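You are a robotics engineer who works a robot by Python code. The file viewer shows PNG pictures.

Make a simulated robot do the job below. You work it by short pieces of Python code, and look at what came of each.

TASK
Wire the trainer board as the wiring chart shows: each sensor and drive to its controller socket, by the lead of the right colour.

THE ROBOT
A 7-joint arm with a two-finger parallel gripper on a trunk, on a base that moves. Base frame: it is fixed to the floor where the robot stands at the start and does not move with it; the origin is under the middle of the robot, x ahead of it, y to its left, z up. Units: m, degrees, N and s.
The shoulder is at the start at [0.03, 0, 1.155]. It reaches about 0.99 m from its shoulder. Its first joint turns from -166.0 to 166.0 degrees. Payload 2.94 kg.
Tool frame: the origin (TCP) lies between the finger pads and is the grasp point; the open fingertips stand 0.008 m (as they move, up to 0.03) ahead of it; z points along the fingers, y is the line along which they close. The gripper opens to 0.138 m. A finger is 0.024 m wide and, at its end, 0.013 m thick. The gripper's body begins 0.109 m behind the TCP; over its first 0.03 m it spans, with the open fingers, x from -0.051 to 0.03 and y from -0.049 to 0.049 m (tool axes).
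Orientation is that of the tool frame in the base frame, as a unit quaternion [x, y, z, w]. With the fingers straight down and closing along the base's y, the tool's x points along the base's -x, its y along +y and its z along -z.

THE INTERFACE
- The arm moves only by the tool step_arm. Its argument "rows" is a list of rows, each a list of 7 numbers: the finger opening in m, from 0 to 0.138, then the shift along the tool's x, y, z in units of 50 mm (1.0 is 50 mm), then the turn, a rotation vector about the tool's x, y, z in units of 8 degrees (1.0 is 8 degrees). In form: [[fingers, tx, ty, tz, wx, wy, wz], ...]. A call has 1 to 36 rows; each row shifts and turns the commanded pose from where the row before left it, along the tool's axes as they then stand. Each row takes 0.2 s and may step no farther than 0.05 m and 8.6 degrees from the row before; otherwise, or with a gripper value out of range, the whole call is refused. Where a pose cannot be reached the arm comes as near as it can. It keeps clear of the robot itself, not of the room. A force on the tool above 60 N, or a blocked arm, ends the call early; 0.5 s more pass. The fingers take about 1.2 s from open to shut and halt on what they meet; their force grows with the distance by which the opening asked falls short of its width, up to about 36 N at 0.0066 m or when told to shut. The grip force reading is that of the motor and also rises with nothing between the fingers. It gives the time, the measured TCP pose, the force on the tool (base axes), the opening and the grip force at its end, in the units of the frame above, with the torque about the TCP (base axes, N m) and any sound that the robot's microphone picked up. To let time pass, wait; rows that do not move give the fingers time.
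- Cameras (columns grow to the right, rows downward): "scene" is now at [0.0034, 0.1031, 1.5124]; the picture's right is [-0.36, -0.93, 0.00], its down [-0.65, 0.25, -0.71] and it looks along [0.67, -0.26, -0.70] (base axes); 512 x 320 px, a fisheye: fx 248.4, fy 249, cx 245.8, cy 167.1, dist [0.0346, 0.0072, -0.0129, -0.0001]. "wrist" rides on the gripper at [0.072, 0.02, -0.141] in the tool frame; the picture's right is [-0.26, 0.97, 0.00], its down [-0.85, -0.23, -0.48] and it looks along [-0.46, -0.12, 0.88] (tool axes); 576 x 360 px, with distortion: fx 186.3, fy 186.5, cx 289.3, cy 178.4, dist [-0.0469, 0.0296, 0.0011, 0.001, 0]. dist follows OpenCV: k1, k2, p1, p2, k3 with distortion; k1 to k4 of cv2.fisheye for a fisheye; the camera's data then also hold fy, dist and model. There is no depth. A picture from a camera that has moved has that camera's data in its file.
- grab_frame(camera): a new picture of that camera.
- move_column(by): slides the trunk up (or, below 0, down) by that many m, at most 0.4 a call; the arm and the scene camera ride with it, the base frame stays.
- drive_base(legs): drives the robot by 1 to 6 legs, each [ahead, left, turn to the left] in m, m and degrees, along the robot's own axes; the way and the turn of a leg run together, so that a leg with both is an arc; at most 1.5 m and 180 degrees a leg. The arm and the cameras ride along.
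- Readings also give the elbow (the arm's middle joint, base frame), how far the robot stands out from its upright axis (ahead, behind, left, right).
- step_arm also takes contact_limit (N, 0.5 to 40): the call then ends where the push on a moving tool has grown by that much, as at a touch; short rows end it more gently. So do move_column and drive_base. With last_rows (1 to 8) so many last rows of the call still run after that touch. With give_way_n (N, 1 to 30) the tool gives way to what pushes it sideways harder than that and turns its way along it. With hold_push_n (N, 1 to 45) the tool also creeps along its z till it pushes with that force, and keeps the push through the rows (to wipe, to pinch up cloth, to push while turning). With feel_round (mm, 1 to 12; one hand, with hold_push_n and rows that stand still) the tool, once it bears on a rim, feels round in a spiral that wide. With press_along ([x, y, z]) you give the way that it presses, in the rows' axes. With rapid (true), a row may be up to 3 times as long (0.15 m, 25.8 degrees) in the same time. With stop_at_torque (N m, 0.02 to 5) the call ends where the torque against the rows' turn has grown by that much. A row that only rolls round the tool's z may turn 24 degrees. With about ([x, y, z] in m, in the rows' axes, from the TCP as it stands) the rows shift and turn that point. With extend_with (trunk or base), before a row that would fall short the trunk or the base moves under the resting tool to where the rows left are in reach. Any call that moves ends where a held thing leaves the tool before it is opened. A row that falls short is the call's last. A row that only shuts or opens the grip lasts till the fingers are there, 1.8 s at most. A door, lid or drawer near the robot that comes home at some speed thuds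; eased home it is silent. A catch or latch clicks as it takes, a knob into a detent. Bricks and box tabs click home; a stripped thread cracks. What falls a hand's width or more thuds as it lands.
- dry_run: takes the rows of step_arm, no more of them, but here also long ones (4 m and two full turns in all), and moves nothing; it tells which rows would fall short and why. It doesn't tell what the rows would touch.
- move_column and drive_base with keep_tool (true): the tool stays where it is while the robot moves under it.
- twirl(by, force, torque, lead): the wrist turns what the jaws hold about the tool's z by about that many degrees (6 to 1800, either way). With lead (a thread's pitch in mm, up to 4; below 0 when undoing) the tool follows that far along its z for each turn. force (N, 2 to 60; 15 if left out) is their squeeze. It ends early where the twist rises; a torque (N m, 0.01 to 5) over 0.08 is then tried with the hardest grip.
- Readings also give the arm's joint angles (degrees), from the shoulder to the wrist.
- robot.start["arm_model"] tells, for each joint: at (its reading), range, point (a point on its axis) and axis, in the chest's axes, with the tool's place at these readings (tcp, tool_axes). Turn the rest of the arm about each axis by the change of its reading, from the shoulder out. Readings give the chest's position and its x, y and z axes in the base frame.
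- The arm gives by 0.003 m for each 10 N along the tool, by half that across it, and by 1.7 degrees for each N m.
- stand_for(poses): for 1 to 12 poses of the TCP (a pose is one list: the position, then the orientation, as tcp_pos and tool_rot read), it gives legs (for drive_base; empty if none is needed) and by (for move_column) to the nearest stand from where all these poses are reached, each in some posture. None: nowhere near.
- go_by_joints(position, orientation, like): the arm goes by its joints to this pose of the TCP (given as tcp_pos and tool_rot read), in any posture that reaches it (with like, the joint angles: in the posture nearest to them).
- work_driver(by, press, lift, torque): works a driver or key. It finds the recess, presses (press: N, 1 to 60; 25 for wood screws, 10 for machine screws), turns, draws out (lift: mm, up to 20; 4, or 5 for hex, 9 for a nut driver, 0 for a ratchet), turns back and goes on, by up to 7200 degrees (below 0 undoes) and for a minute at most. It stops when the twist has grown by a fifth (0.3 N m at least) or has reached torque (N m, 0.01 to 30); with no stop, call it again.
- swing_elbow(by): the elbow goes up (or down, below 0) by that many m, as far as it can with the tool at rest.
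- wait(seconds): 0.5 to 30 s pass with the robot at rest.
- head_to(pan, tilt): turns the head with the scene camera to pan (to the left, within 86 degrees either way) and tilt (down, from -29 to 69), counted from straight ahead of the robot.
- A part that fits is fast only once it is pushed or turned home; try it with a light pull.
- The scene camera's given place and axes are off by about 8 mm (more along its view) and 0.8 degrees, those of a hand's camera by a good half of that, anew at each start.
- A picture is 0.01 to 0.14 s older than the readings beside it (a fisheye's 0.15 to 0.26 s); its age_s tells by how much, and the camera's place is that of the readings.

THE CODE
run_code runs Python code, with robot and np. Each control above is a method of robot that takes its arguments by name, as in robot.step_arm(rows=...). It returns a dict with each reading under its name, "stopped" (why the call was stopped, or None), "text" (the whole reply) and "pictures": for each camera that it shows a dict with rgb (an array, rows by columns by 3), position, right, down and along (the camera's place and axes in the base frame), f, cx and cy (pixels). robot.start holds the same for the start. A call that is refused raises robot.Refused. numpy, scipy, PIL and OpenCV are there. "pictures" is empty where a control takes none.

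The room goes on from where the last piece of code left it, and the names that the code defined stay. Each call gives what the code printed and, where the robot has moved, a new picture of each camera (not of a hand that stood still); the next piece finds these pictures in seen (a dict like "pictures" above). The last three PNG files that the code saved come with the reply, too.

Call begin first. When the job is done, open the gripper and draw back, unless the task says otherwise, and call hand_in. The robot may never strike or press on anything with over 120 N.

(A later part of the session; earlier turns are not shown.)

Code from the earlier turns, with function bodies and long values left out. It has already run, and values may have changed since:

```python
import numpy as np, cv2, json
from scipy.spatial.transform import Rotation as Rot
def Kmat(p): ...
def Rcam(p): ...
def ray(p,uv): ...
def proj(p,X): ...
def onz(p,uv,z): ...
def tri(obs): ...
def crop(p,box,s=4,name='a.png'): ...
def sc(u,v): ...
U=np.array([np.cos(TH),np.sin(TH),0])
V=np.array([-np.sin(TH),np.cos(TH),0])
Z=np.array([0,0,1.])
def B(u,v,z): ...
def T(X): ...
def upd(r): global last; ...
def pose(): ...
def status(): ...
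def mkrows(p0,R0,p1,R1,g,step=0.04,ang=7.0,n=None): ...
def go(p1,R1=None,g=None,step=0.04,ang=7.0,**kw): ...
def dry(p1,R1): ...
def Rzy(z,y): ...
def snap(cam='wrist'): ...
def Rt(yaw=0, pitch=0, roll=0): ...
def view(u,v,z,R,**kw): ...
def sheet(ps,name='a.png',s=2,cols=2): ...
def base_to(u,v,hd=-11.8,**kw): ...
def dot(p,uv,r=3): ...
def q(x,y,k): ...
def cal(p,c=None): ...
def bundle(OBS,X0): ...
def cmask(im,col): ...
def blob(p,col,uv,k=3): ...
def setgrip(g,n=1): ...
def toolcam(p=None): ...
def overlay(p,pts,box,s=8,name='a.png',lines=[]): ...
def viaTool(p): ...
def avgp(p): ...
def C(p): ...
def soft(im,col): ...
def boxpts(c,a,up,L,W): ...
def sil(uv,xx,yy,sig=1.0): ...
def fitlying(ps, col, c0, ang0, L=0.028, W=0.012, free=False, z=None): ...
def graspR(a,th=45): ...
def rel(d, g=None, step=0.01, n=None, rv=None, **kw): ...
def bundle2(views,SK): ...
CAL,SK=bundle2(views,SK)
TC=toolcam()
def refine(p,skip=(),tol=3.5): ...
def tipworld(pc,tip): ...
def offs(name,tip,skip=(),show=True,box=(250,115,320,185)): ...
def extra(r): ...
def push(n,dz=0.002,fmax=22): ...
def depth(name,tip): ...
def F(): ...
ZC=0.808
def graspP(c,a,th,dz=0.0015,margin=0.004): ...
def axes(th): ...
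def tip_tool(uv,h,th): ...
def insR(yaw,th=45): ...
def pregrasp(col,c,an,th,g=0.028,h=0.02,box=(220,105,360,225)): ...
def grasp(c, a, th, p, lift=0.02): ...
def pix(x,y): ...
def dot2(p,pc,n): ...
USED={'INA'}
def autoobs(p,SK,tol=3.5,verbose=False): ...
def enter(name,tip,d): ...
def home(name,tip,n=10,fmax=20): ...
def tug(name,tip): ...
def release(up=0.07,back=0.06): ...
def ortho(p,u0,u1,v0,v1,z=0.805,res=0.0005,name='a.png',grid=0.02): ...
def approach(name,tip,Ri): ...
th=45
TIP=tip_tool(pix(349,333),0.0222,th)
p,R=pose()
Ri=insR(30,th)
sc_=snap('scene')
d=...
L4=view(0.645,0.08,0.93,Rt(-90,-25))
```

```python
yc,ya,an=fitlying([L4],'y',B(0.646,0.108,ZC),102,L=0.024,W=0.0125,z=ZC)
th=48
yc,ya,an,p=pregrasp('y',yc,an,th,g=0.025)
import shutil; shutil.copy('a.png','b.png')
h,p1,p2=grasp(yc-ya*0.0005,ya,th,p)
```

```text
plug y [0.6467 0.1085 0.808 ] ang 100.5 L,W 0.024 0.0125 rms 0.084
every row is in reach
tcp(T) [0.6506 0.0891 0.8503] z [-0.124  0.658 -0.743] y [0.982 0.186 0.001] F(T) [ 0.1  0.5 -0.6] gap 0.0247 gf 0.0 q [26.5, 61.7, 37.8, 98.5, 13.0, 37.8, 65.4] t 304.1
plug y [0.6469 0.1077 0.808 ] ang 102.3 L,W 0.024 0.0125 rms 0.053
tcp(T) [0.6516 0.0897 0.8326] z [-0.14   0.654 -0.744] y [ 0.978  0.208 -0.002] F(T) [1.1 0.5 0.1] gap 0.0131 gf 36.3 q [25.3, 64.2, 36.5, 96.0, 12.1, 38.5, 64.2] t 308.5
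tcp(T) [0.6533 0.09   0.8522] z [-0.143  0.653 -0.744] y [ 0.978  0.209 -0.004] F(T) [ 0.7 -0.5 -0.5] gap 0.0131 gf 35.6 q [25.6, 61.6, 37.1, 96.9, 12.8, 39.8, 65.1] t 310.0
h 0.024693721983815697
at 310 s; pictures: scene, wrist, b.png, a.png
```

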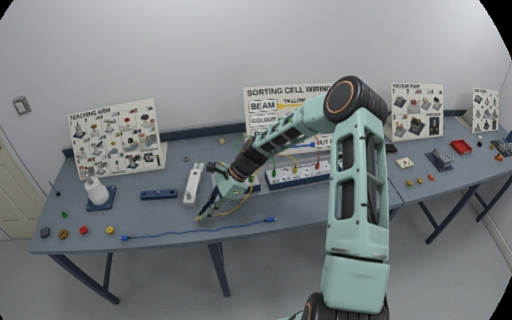

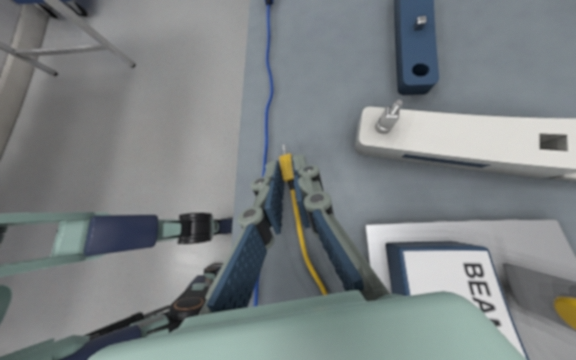

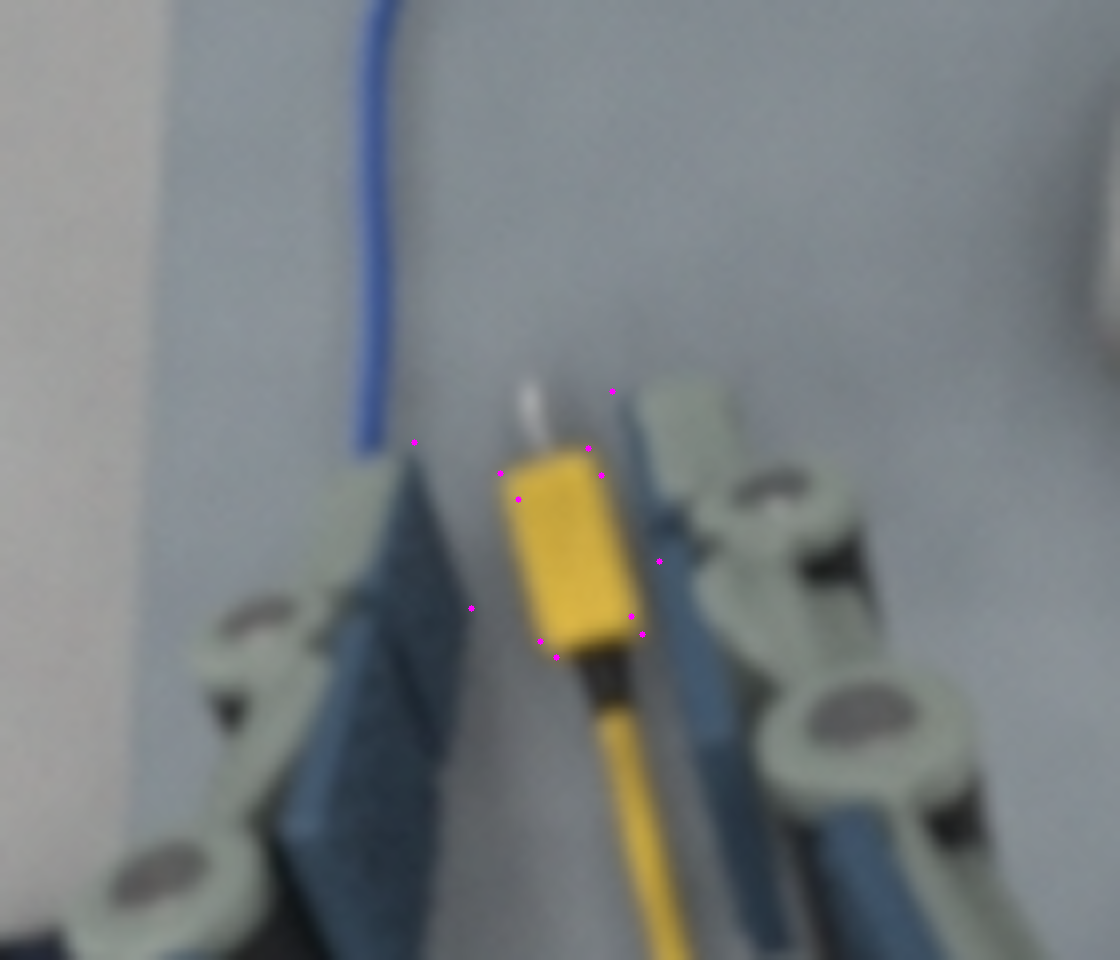

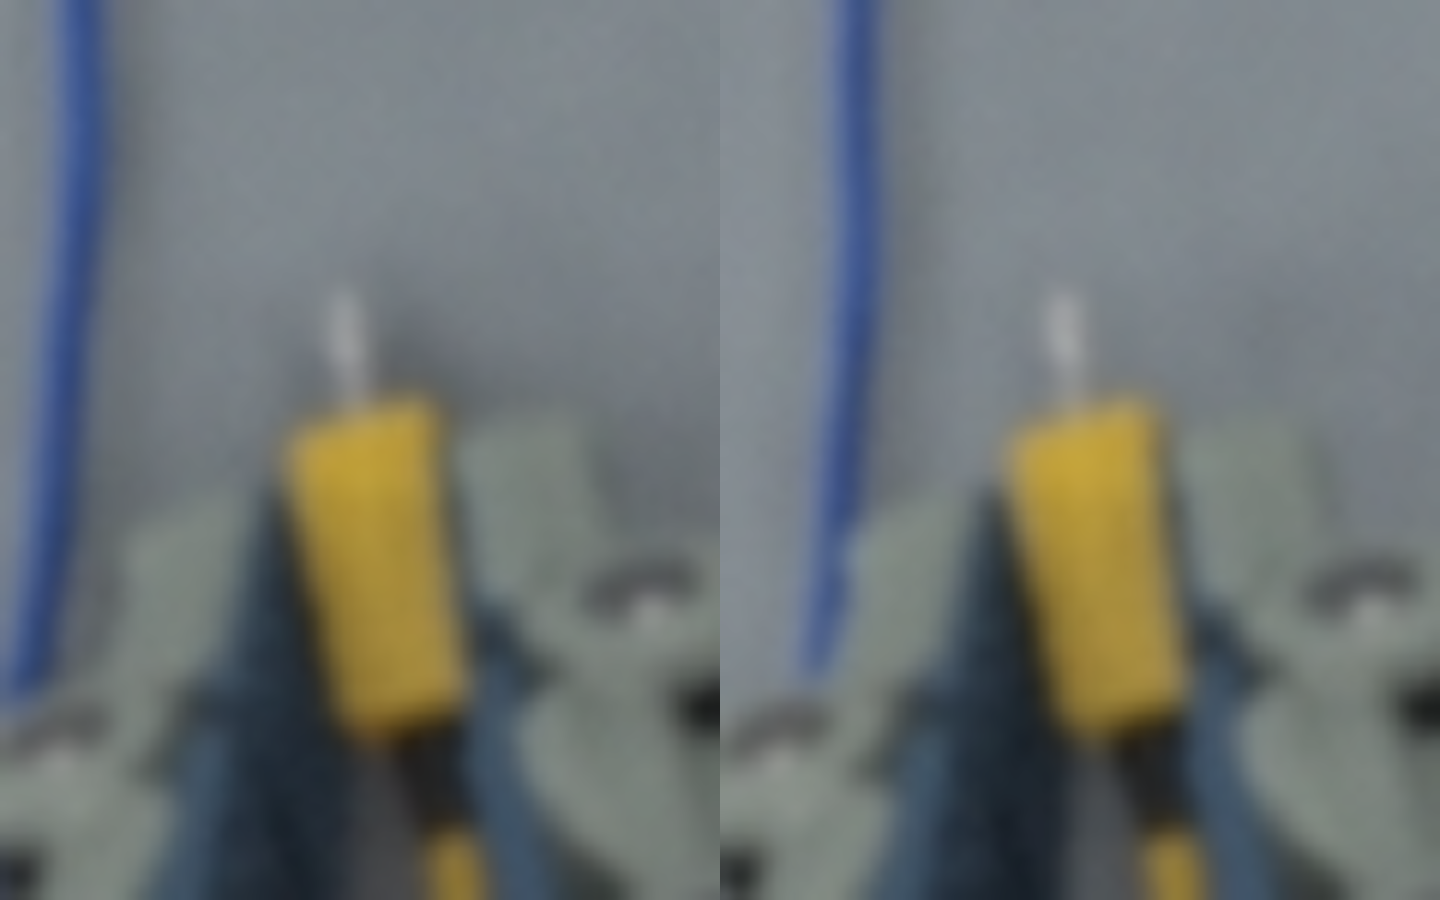

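```python
TIP=tip_tool(pix(338,285),0.0246,th);print(TIP,TIP@axes(th)[0])
p,R=pose()
go(B(0.66,0.07,0.93),R,step=0.02);status()
Ri=insR(-35,th)
Rm=Rot.from_rotvec(V*np.radians(25)).as_matrix()@Ri
Pm=SK['BEAM']+Z*0.08-U*0.02-Rm@TIP
print(T(Pm),T(Pm+Rm@TC['position']),dry(Pm,Rm))
go(Pm,Rm,step=0.015,ang=5);status()
sc_=snap('scene');crop(sc_,(130,90,370,250),5,'c.png')
d,p=approach('BEAM',TIP,Ri)
sc_=snap('scene');crop(sc_,(130,90,370,250),5,'b.png')
```

```text
[0.01907068 0.00063824 0.05027389] 0.047812074816326156
go off by 0.0039 0.0
clock: 311.5
tcp_pos: [0.6583, -0.0697, 0.9304]
tool_rot: [0.659, 0.661, 0.251, -0.255]
force: [-0.4, 0.2, 0.5]
wrist_torque: [-0.01, 0.01, 0.03]
finger_gap: 0.0131
grip_force: 35.8
joint angles: [29.5, 52.3, 39.7, 98.0, 14.0, 47.7, 68.0]
elbow: [0.394, -0.3198, 1.3567]
joints allow a turn about the tool's z of: [130.0, -300.0]
trunk travel left (down, up): [-0.378, 0.076]
robot x, y, heading: [0.1279, -0.1297, -11.7]
stands out: [0.595, 0.283, 0.283, 0.283]
chest position: [0.1264, -0.1298, 1.1576]
chest axes: [[0.9793, -0.2025, -0.0001], [0.2025, 0.9793, 0.0], [0.0002, 0.0, 1.0]]
head pan, tilt: [-10.1, 43.9]
tcp(T) [0.6586 0.0664 0.9304] z [-0.143  0.653 -0.744] y [ 0.978  0.209 -0.004] F(T) [-0.4  0.1  0.5] gap 0.0131 gf 35.8 q [29.5, 52.3, 39.7, 98.0, 14.0, 47.7, 68.0] t 311.5
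[0.74485245 0.02036167 0.97735093] [0.65762264 0.12685201 1.05899765] every row is in reach
tcp(T) [0.7446 0.0232 0.9778] z [ 0.27  -0.431 -0.861] y [ 0.522  0.817 -0.246] F(T) [0.2 0.1 1.3] gap 0.0131 gf 35.6 q [-18.2, 40.6, 11.3, 90.0, -46.9, 57.1, 84.7] t 315.6
tcp(T) [0.7423 0.0209 0.9066] z [ 0.605 -0.42  -0.676] y [0.573 0.82  0.004] F(T) [-0.4 -0.3 -0.6] gap 0.0131 gf 36.2 q [-34.9, 45.0, -5.3, 108.9, -85.4, 39.1, 143.1] t 318.9
holes ['BEAM'] res 0.02 corr [-0.4 -0.3 -0.1] [ 0.08 -0.09 -0.02]
hole - tip (bench, mm) [  0.67  -0.05 -12.3 ]
tcp(T) [0.7433 0.0212 0.9019] z [ 0.605 -0.42  -0.676] y [0.573 0.82  0.004] F(T) [-1.   0.3 -0.4] gap 0.0131 gf 36.4 q [-35.0, 45.7, -5.4, 108.6, -85.8, 39.0, 143.7] t 320.2
holes ['BEAM'] res 0.03 corr [-0.6 -0.  -0. ] [ 0.01 -0.13 -0.03]
hole - tip (bench, mm) [ 0.1  -0.81 -7.69]
at 320 s; pictures: scene, wrist, c.png, a.png, b.png
```

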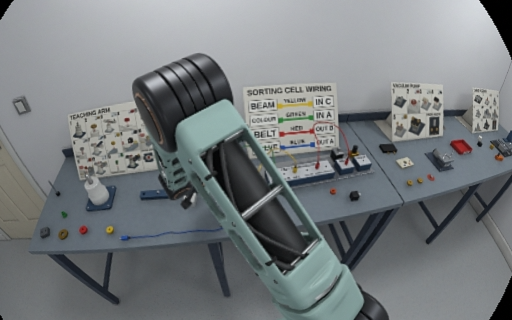

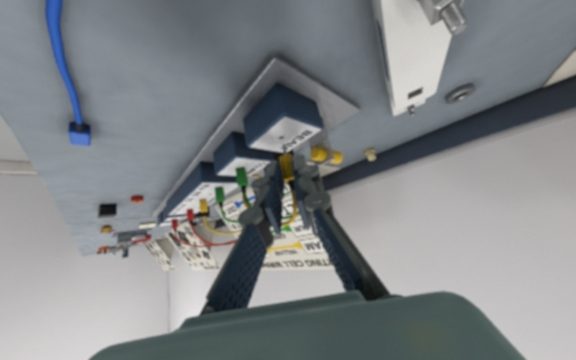

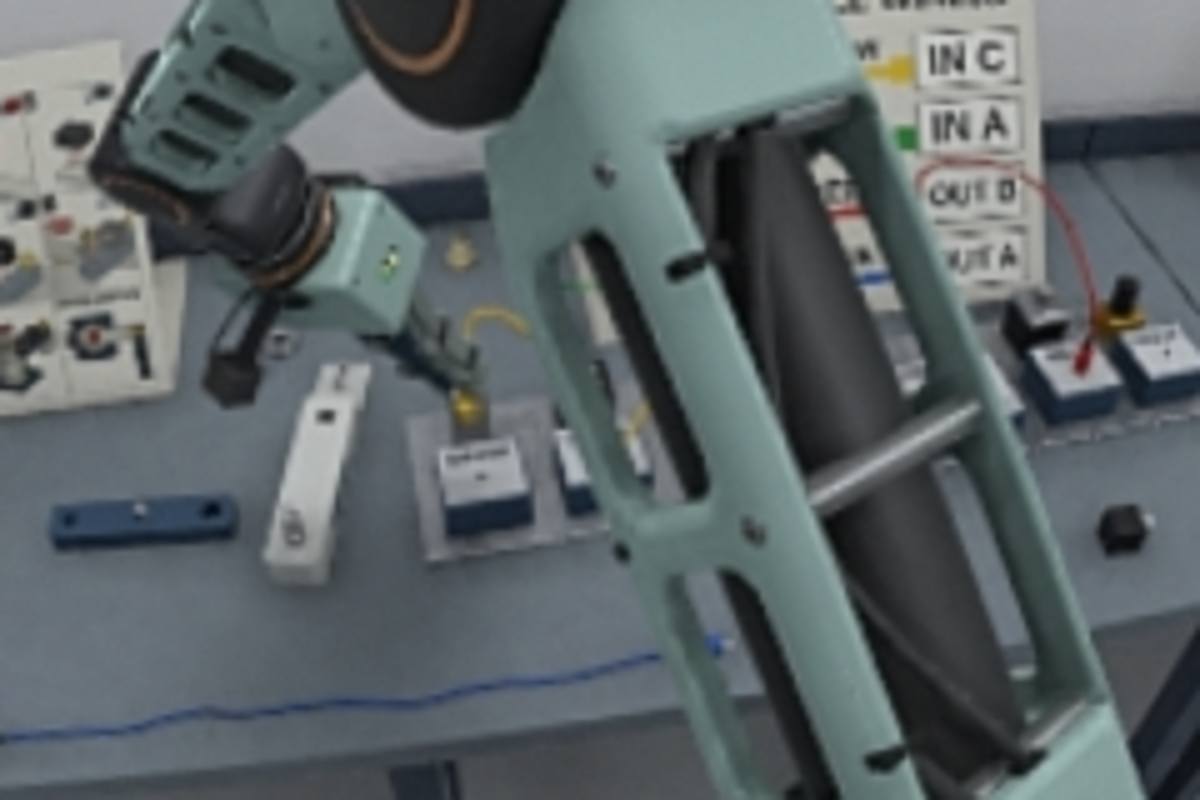

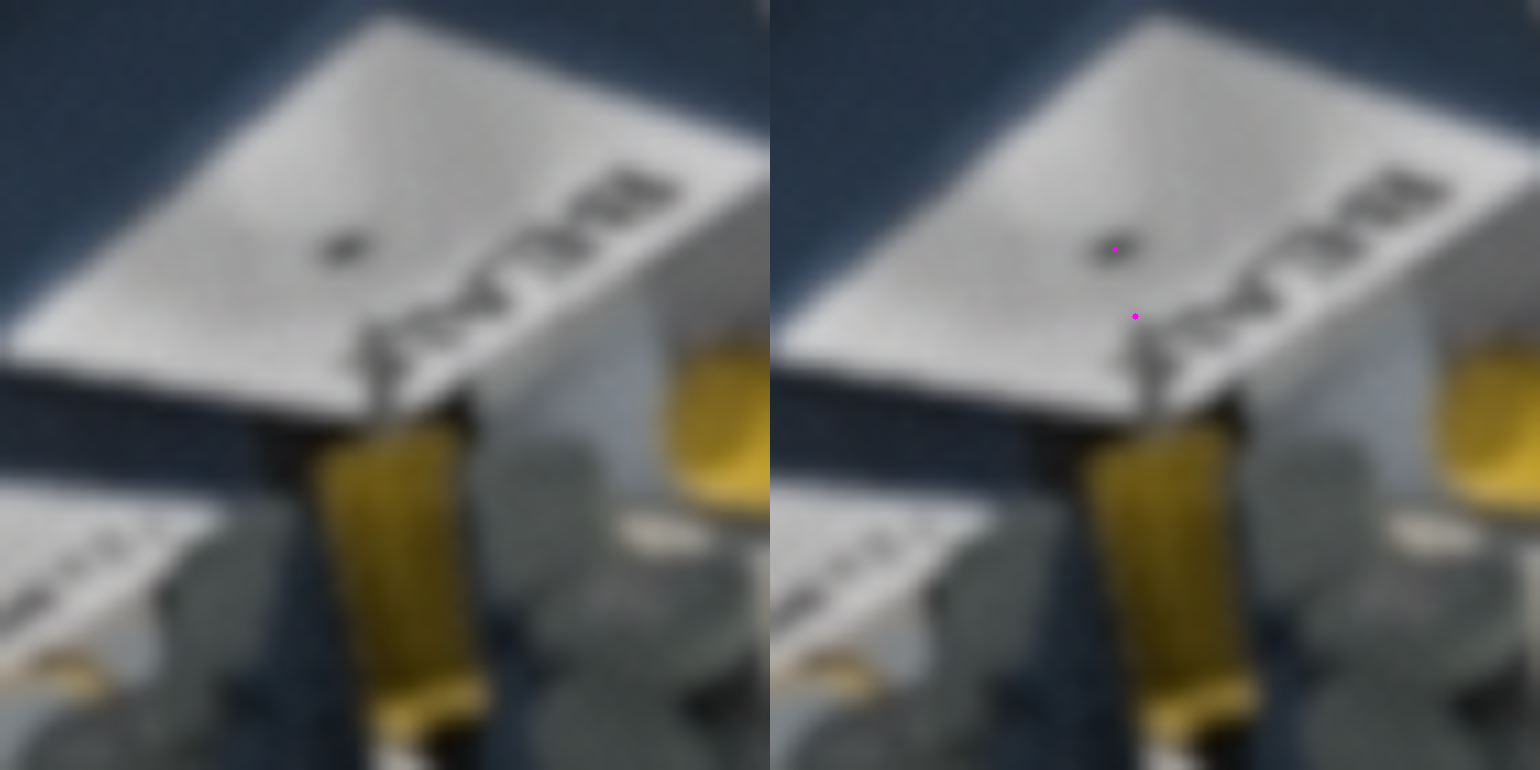

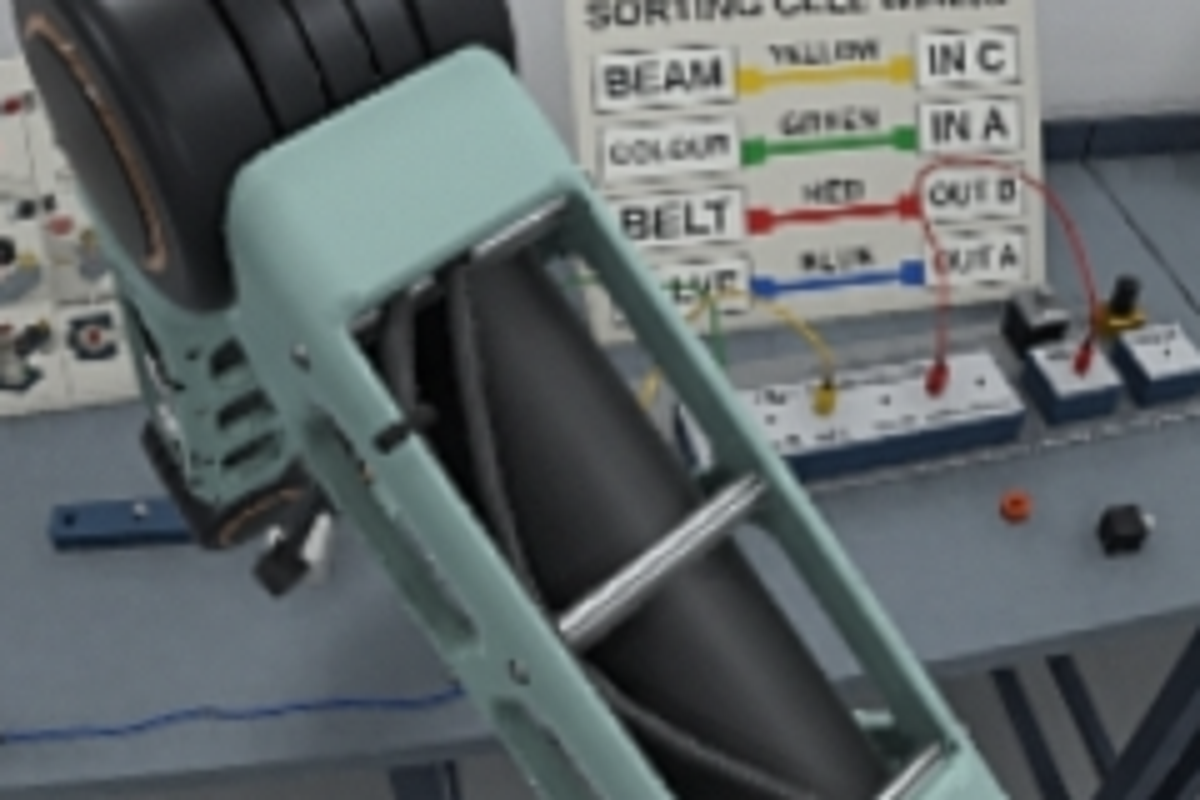

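```python
d,p=enter('BEAM',TIP,d)
```

```text
[-0.3 -0.2  1.9] []
no holes seen
hole - tip (bench, mm) [ 0.09 -0.1   3.55]
at 323 s; pictures: scene, wrist, a.png
```

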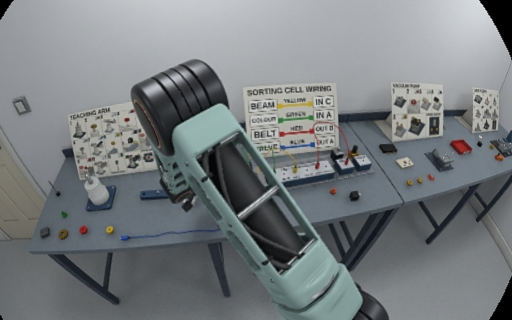

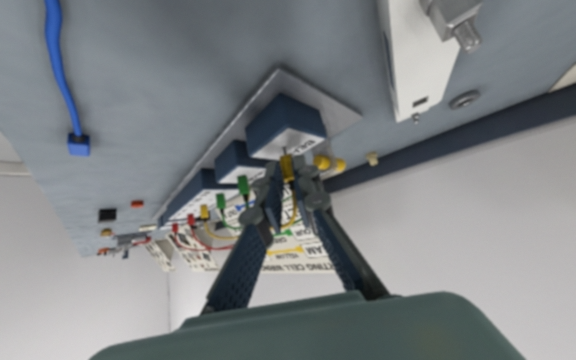

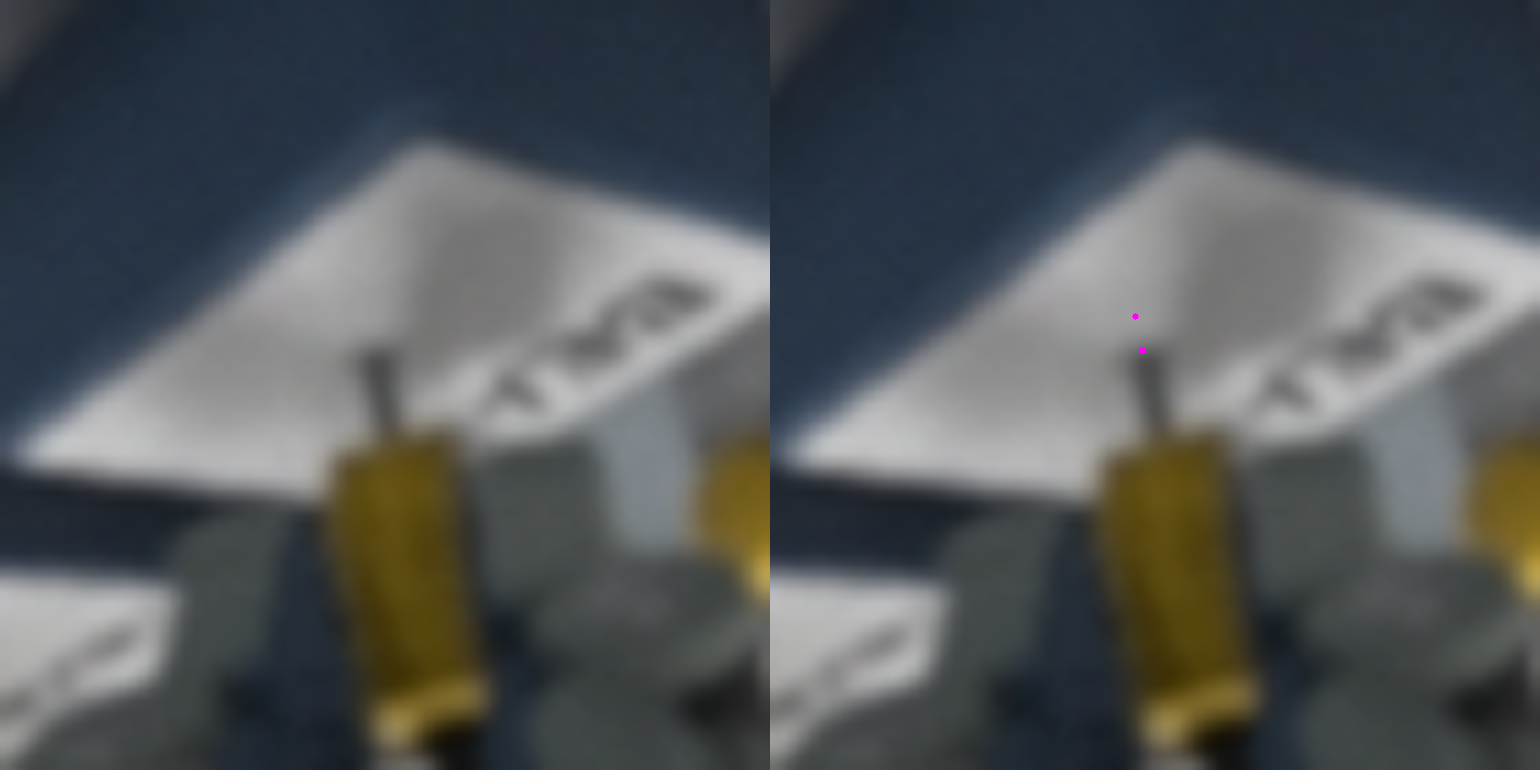

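```python
print(T(C(p)['position']))
if home('BEAM',TIP): tug('BEAM',TIP)
d,p=offs('BEAM',TIP,skip=('BEAM',))
```

```text
[0.6295147  0.12659661 0.92793418]
0.8876 [0.  0.8 2.6] []
0.8853 [1.5 0.7 2.9] []
0.8843 [-1.2  1.2  5.7] []
0.8852 [ 0.6 -0.3  6.4] []
0.8842 [-0.1  0.2  9.9] []
0.8829 [-1.1  0.3 13.2] []
0.8808 [-0.4 -0.1  8.9] ['heard: snap']
0.8782 [ 1.6  1.6 11.1] []
0.8781 [ 0.6  0.4 15.4] []
no holes seen
snap True depth [ 0.59 -0.22 14.21]
no holes seen
pull [ 0.5  0.6 -2.7] [ 0.07 -0.34 14.51]
no holes seen
hole - tip (bench, mm) [ 0.08 -0.34 14.53]
at 336 s; pictures: scene, wrist, a.png
```

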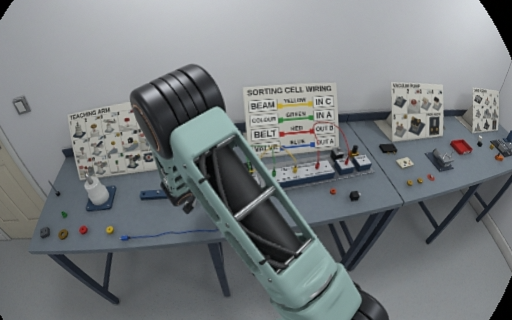

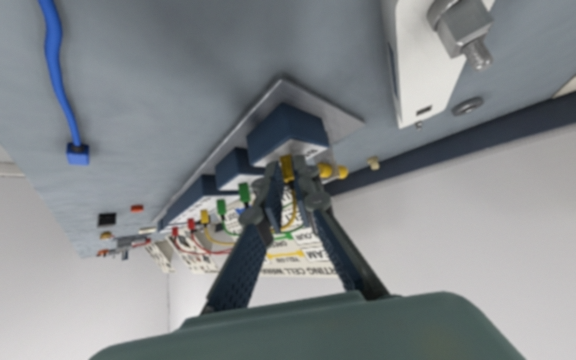

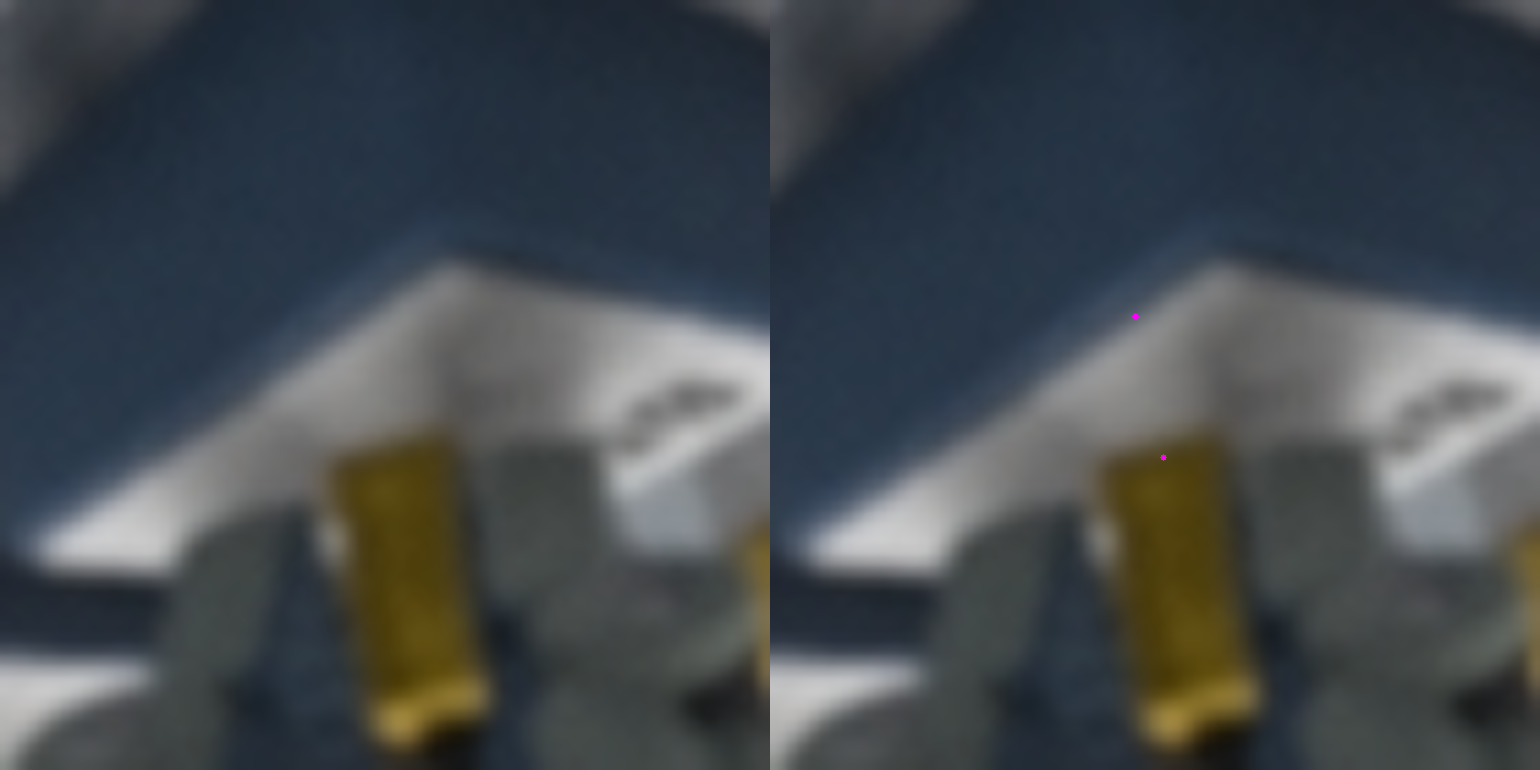

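```python
K6=release();USED.add('BEAM')
crop(K6,(150,40,430,260),4,'c.png')
go(B(0.62,0.03,1.05),Rt(0,10));status()
base_to(0.15,-0.27)
go(B(0.61,-0.10,1.0),Rt(60,-10));status()
M3=view(0.612,-0.085,0.92,Rt(90,-35))
bc,ba,an=fitlying([M3],'b',B(0.6138,-0.1237,ZC),-90,L=0.024,W=0.0125,z=ZC)
th=45
bc,ba,an,p=pregrasp('b',bc,an,th,g=0.026)
```

```text
tcp(T) [0.7058 0.0461 0.9875] z [ 0.605 -0.422 -0.675] y [0.574 0.819 0.003] F(T) [0.1 0.2 0.3] gap 0.0279 gf 0.1 q [-37.4, 32.5, -1.8, 113.4, -74.9, 45.3, 132.5] t 339.9
tcp(T) [0.6181 0.0312 1.0514] z [ 0.178 -0.001 -0.984] y [-0.005  1.    -0.002] F(T) [-0.3 -0.2 -0.4] gap 0.0279 gf 0.1 q [2.0, 13.7, 23.4, 114.2, -13.0, 44.2, 28.9] t 342.1
base [ 0.146 -0.275  0.   ] -12.1
tcp(T) [ 0.6115 -0.1015  0.9983] z [-0.088 -0.15  -0.985] y [-0.867  0.498  0.002] F(T) [ 0.1  0.1 -0.5] gap 0.0279 gf 0.0 q [-1.4, 32.9, 31.8, 98.4, -24.1, 64.2, -17.3] t 346.7
go off by 0.003 0.2
clock: 348.5
tcp_pos: [0.5801, -0.2074, 0.9224]
tool_rot: [-0.602, 0.74, -0.19, -0.232]
force: [-0.1, 0.6, 0.0]
wrist_torque: [0.01, -0.03, 0.0]
finger_gap: 0.0279
grip_force: 0.0
joint angles: [-21.2, 50.4, 25.4, 89.3, -45.5, 77.6, -23.5]
elbow: [0.4065, -0.2396, 1.3645]
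joints allow a turn about the tool's z of: [270.0, -160.0]
trunk travel left (down, up): [-0.378, 0.076]
robot x, y, heading: [0.0865, -0.2996, -12.1]
stands out: [0.51, 0.283, 0.403, 0.283]
chest position: [0.0879, -0.2977, 1.1565]
chest axes: [[0.9786, -0.2058, 0.0001], [0.2058, 0.9786, 0.0001], [-0.0001, -0.0001, 1.0]]
head pan, tilt: [-10.1, 43.9]
tcp(T) [ 0.6103 -0.0841  0.9229] z [-0.    -0.575 -0.818] y [-1.     0.001  0.   ] F(T) [-0.3 -1.3 -0.1] gap 0.0279 gf 0.0 q [-21.3, 50.4, 25.5, 89.2, -45.5, 77.8, -23.6] t 349.0
plug b [ 0.6142 -0.1241  0.808 ] ang -90.4 L,W 0.024 0.0125 rms 0.054
every row is in reach
tcp(T) [ 0.6156 -0.1053  0.8509] z [-0.001 -0.704 -0.71 ] y [-1.     0.005 -0.004] F(T) [-0.5  0.7 -0.4] gap 0.0253 gf 0.1 q [-26.2, 63.1, 20.5, 82.5, -50.8, 80.9, -19.2] t 351.8
plug b [ 0.6134 -0.1241  0.808 ] ang -90.4 L,W 0.024 0.0125 rms 0.089
at 352 s; pictures: scene, wrist, b.png, c.png, a.png
```

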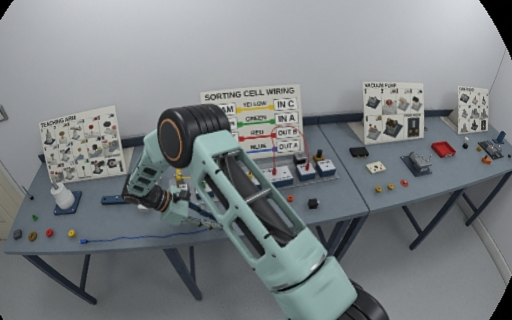

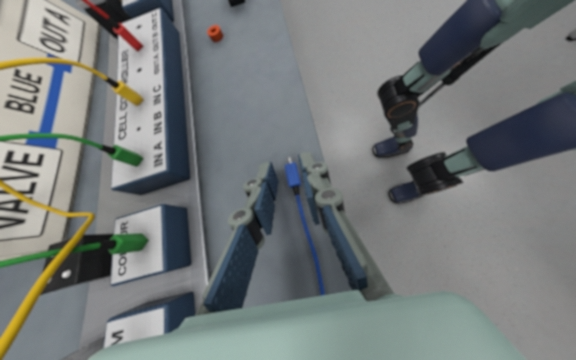

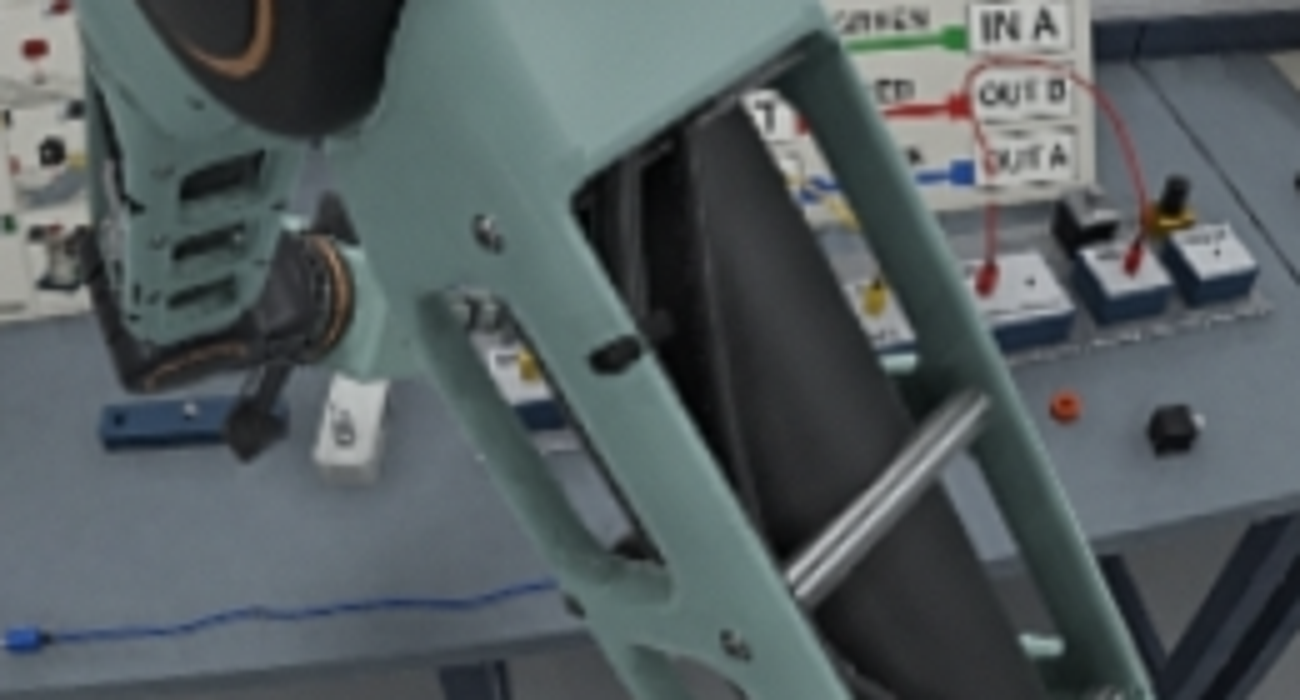

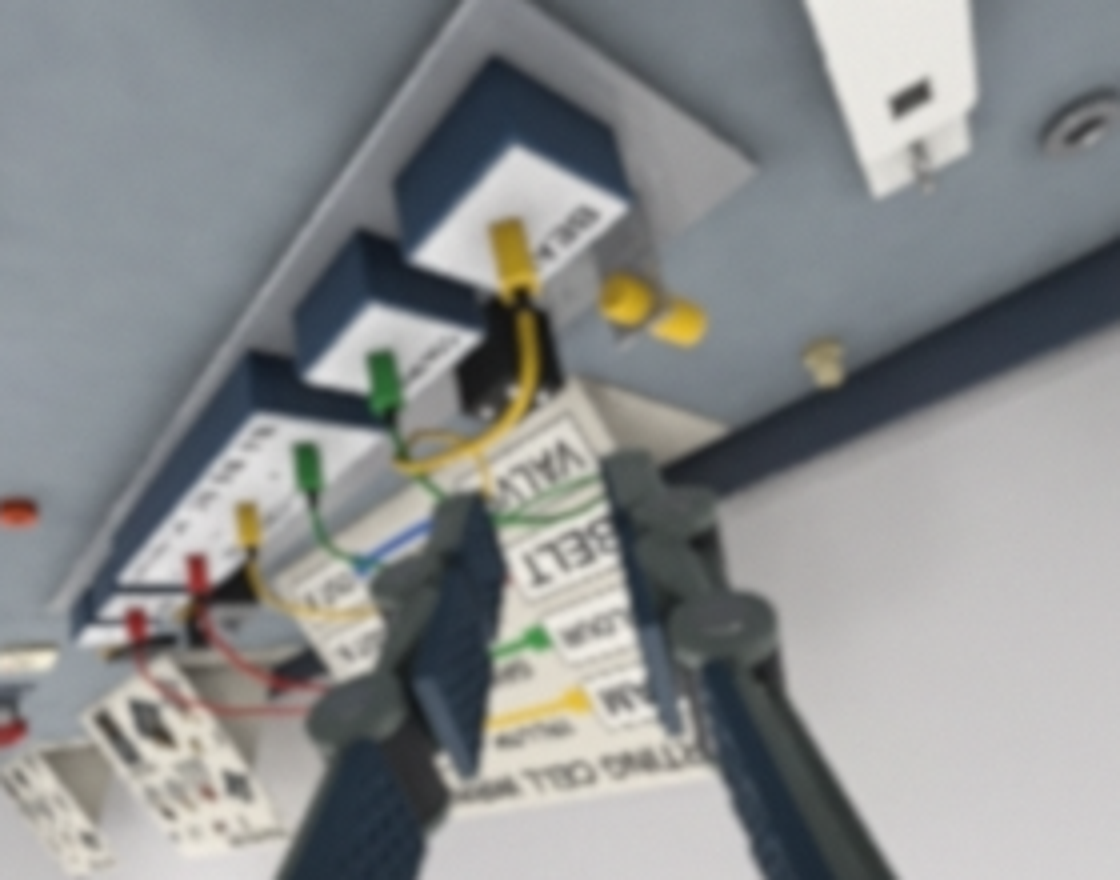

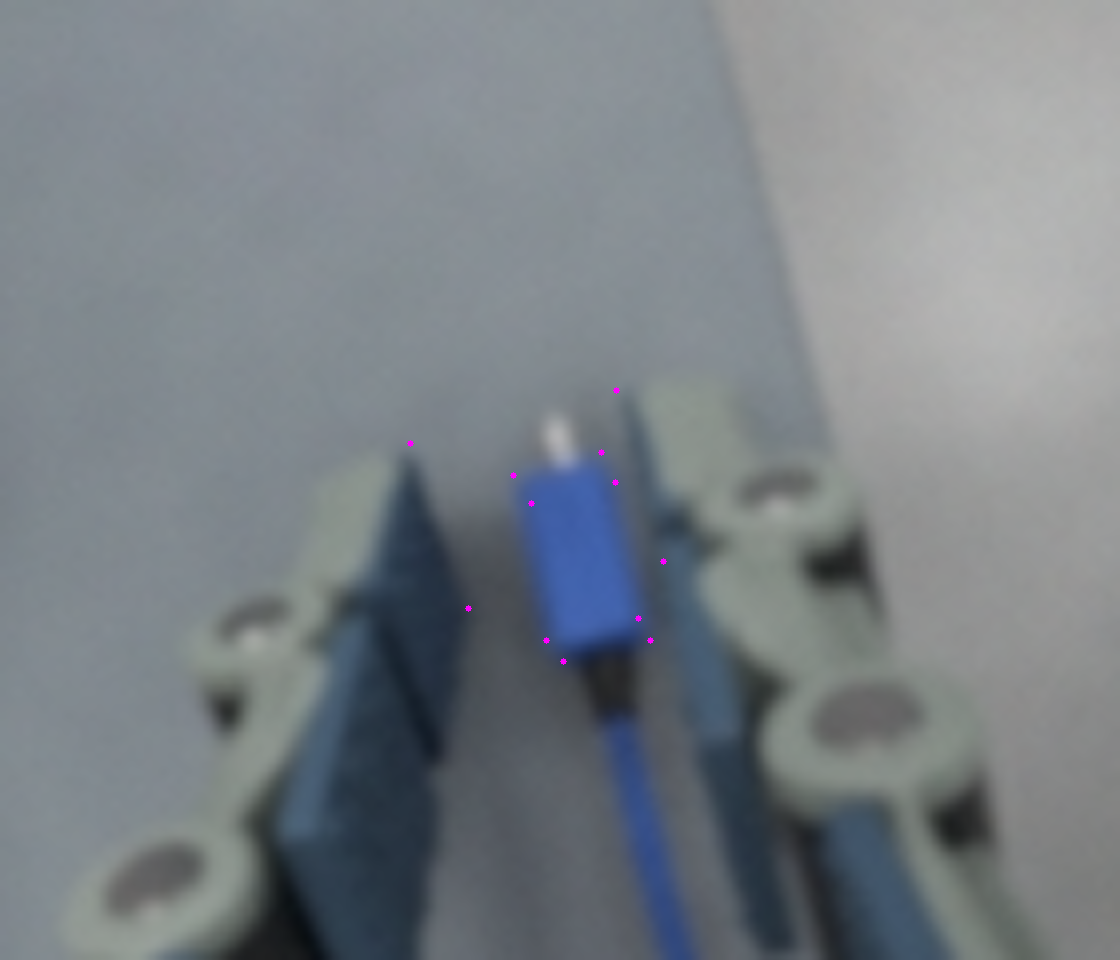

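```python
h,p1,p2=grasp(bc-ba*0.0005,ba,th,p)
```

```text
tcp(T) [ 0.615  -0.1021  0.8312] z [-0.005 -0.706 -0.709] y [-1.     0.008 -0.001] F(T) [-0.3  0.4  0.8] gap 0.013 gf 35.8 q [-26.7, 65.5, 19.9, 81.2, -51.2, 79.8, -18.5] t 356.1
tcp(T) [ 0.6135 -0.1026  0.8516] z [-0.    -0.71  -0.705] y [-1.     0.003 -0.003] F(T) [-0.5  0.3 -0.1] gap 0.013 gf 35.9 q [-26.7, 63.1, 20.1, 82.2, -50.4, 81.3, -19.3] t 357.7
h 0.02311122203960081
at 358 s; pictures: scene, wrist, a.png
```

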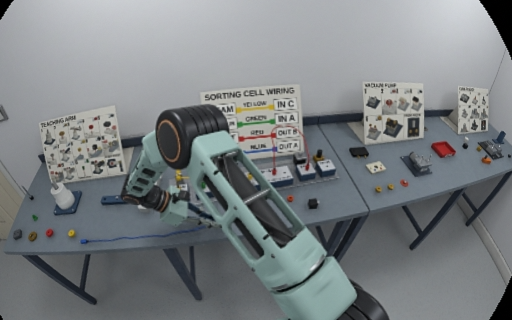

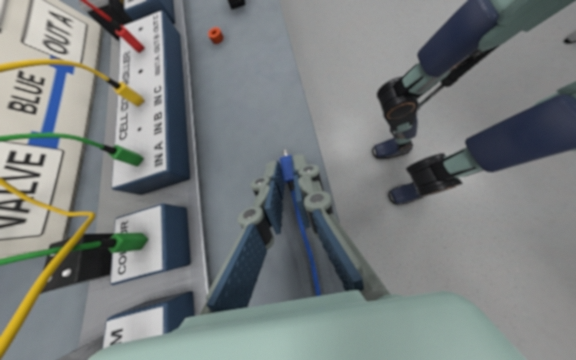

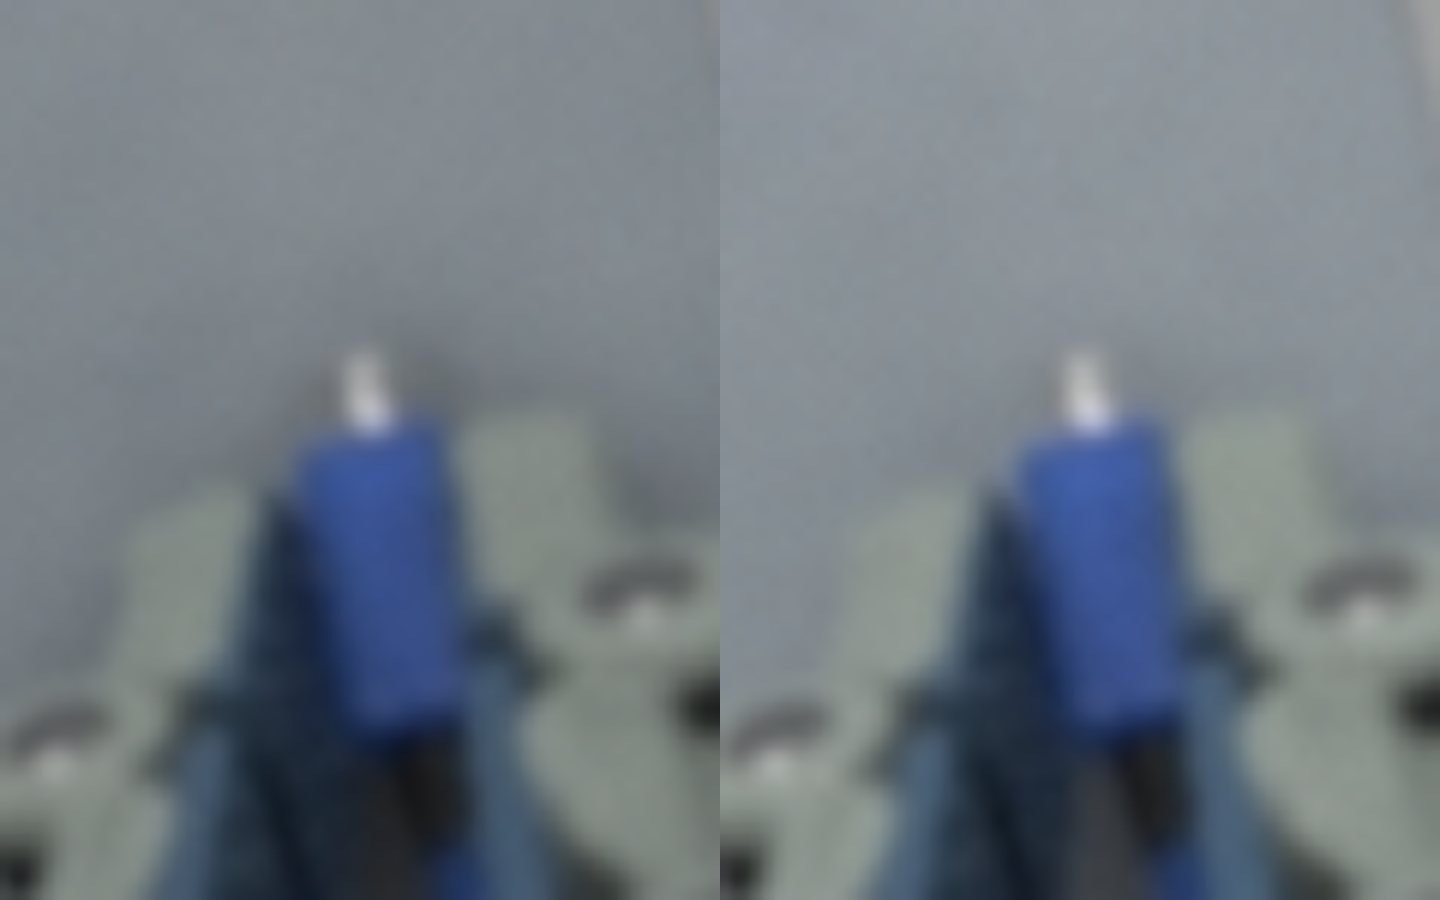

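```python
TIP=tip_tool(pix(359,345),h+0.0007,th);print(TIP,TIP@axes(th)[0])
p,R=pose()
go(B(0.63,-0.18,0.94),R,step=0.015)
go(B(0.65,-0.47,0.96),R,step=0.015);status()
Ri=insR(35,th)
print(dry(B(0.69,-0.57,0.96),Ri))
go(B(0.69,-0.57,0.96),Ri,ang=4);status()
sc_=snap('scene');crop(sc_,(130,100,390,260),5,'c.png')
```

```text
[0.01410552 0.00116654 0.04777968] 0.04375944632344324
go off by 0.0032 0.0
clock: 364.4
tcp_pos: [0.5373, -0.592, 0.9589]
tool_rot: [-0.581, 0.718, -0.243, -0.298]
force: [0.0, -0.3, -0.1]
wrist_torque: [0.04, -0.01, 0.01]
finger_gap: 0.013
grip_force: 35.4
joint angles: [7.8, 38.0, 9.2, 108.4, -65.9, 58.3, -40.9]
elbow: [0.3553, -0.3826, 1.4207]
joints allow a turn about the tool's z of: [310.0, -130.0]
trunk travel left (down, up): [-0.378, 0.076]
robot x, y, heading: [0.0865, -0.2995, -12.1]
stands out: [0.552, 0.283, 0.283, 0.283]
chest position: [0.0884, -0.2982, 1.1581]
chest axes: [[0.9786, -0.2058, 0.0001], [0.2058, 0.9786, 0.0], [-0.0001, 0.0, 1.0]]
head pan, tilt: [-10.1, 43.9]
tcp(T) [ 0.647  -0.4696  0.9589] z [-0.    -0.71  -0.705] y [-1.     0.003 -0.003] F(T) [ 0.1 -0.3 -0.1] gap 0.013 gf 35.4 q [7.8, 38.0, 9.2, 108.4, -65.9, 58.3, -40.9] t 364.4
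every row is in reach
go off by 0.0031 0.6
clock: 370.1
tcp_pos: [0.5619, -0.6991, 0.9594]
tool_rot: [-0.185, 0.903, 0.08, 0.379]
force: [0.6, -0.5, 0.5]
wrist_torque: [0.0, 0.01, 0.02]
finger_gap: 0.013
grip_force: 36.3
joint angles: [82.4, 58.7, 51.4, 91.8, 5.5, 38.8, -90.0]
elbow: [0.1223, -0.6236, 1.3282]
joints allow a turn about the tool's z of: [300.0, -130.0]
trunk travel left (down, up): [-0.378, 0.076]
robot x, y, heading: [0.0865, -0.2995, -12.1]
stands out: [0.58, 0.283, 0.283, 0.465]
chest position: [0.0887, -0.2981, 1.1581]
chest axes: [[0.9786, -0.2058, -0.0002], [0.2058, 0.9786, -0.0002], [0.0002, 0.0002, 1.0]]
head pan, tilt: [-10.1, 43.9]
tcp(T) [ 0.693  -0.5694  0.9594] z [ 0.583  0.413 -0.7  ] y [-0.574  0.819  0.004] F(T) [ 0.7 -0.4  0.5] gap 0.013 gf 36.3 q [82.4, 58.7, 51.4, 91.8, 5.5, 38.8, -90.0] t 370.1
at 370 s; pictures: scene, wrist, c.png
```

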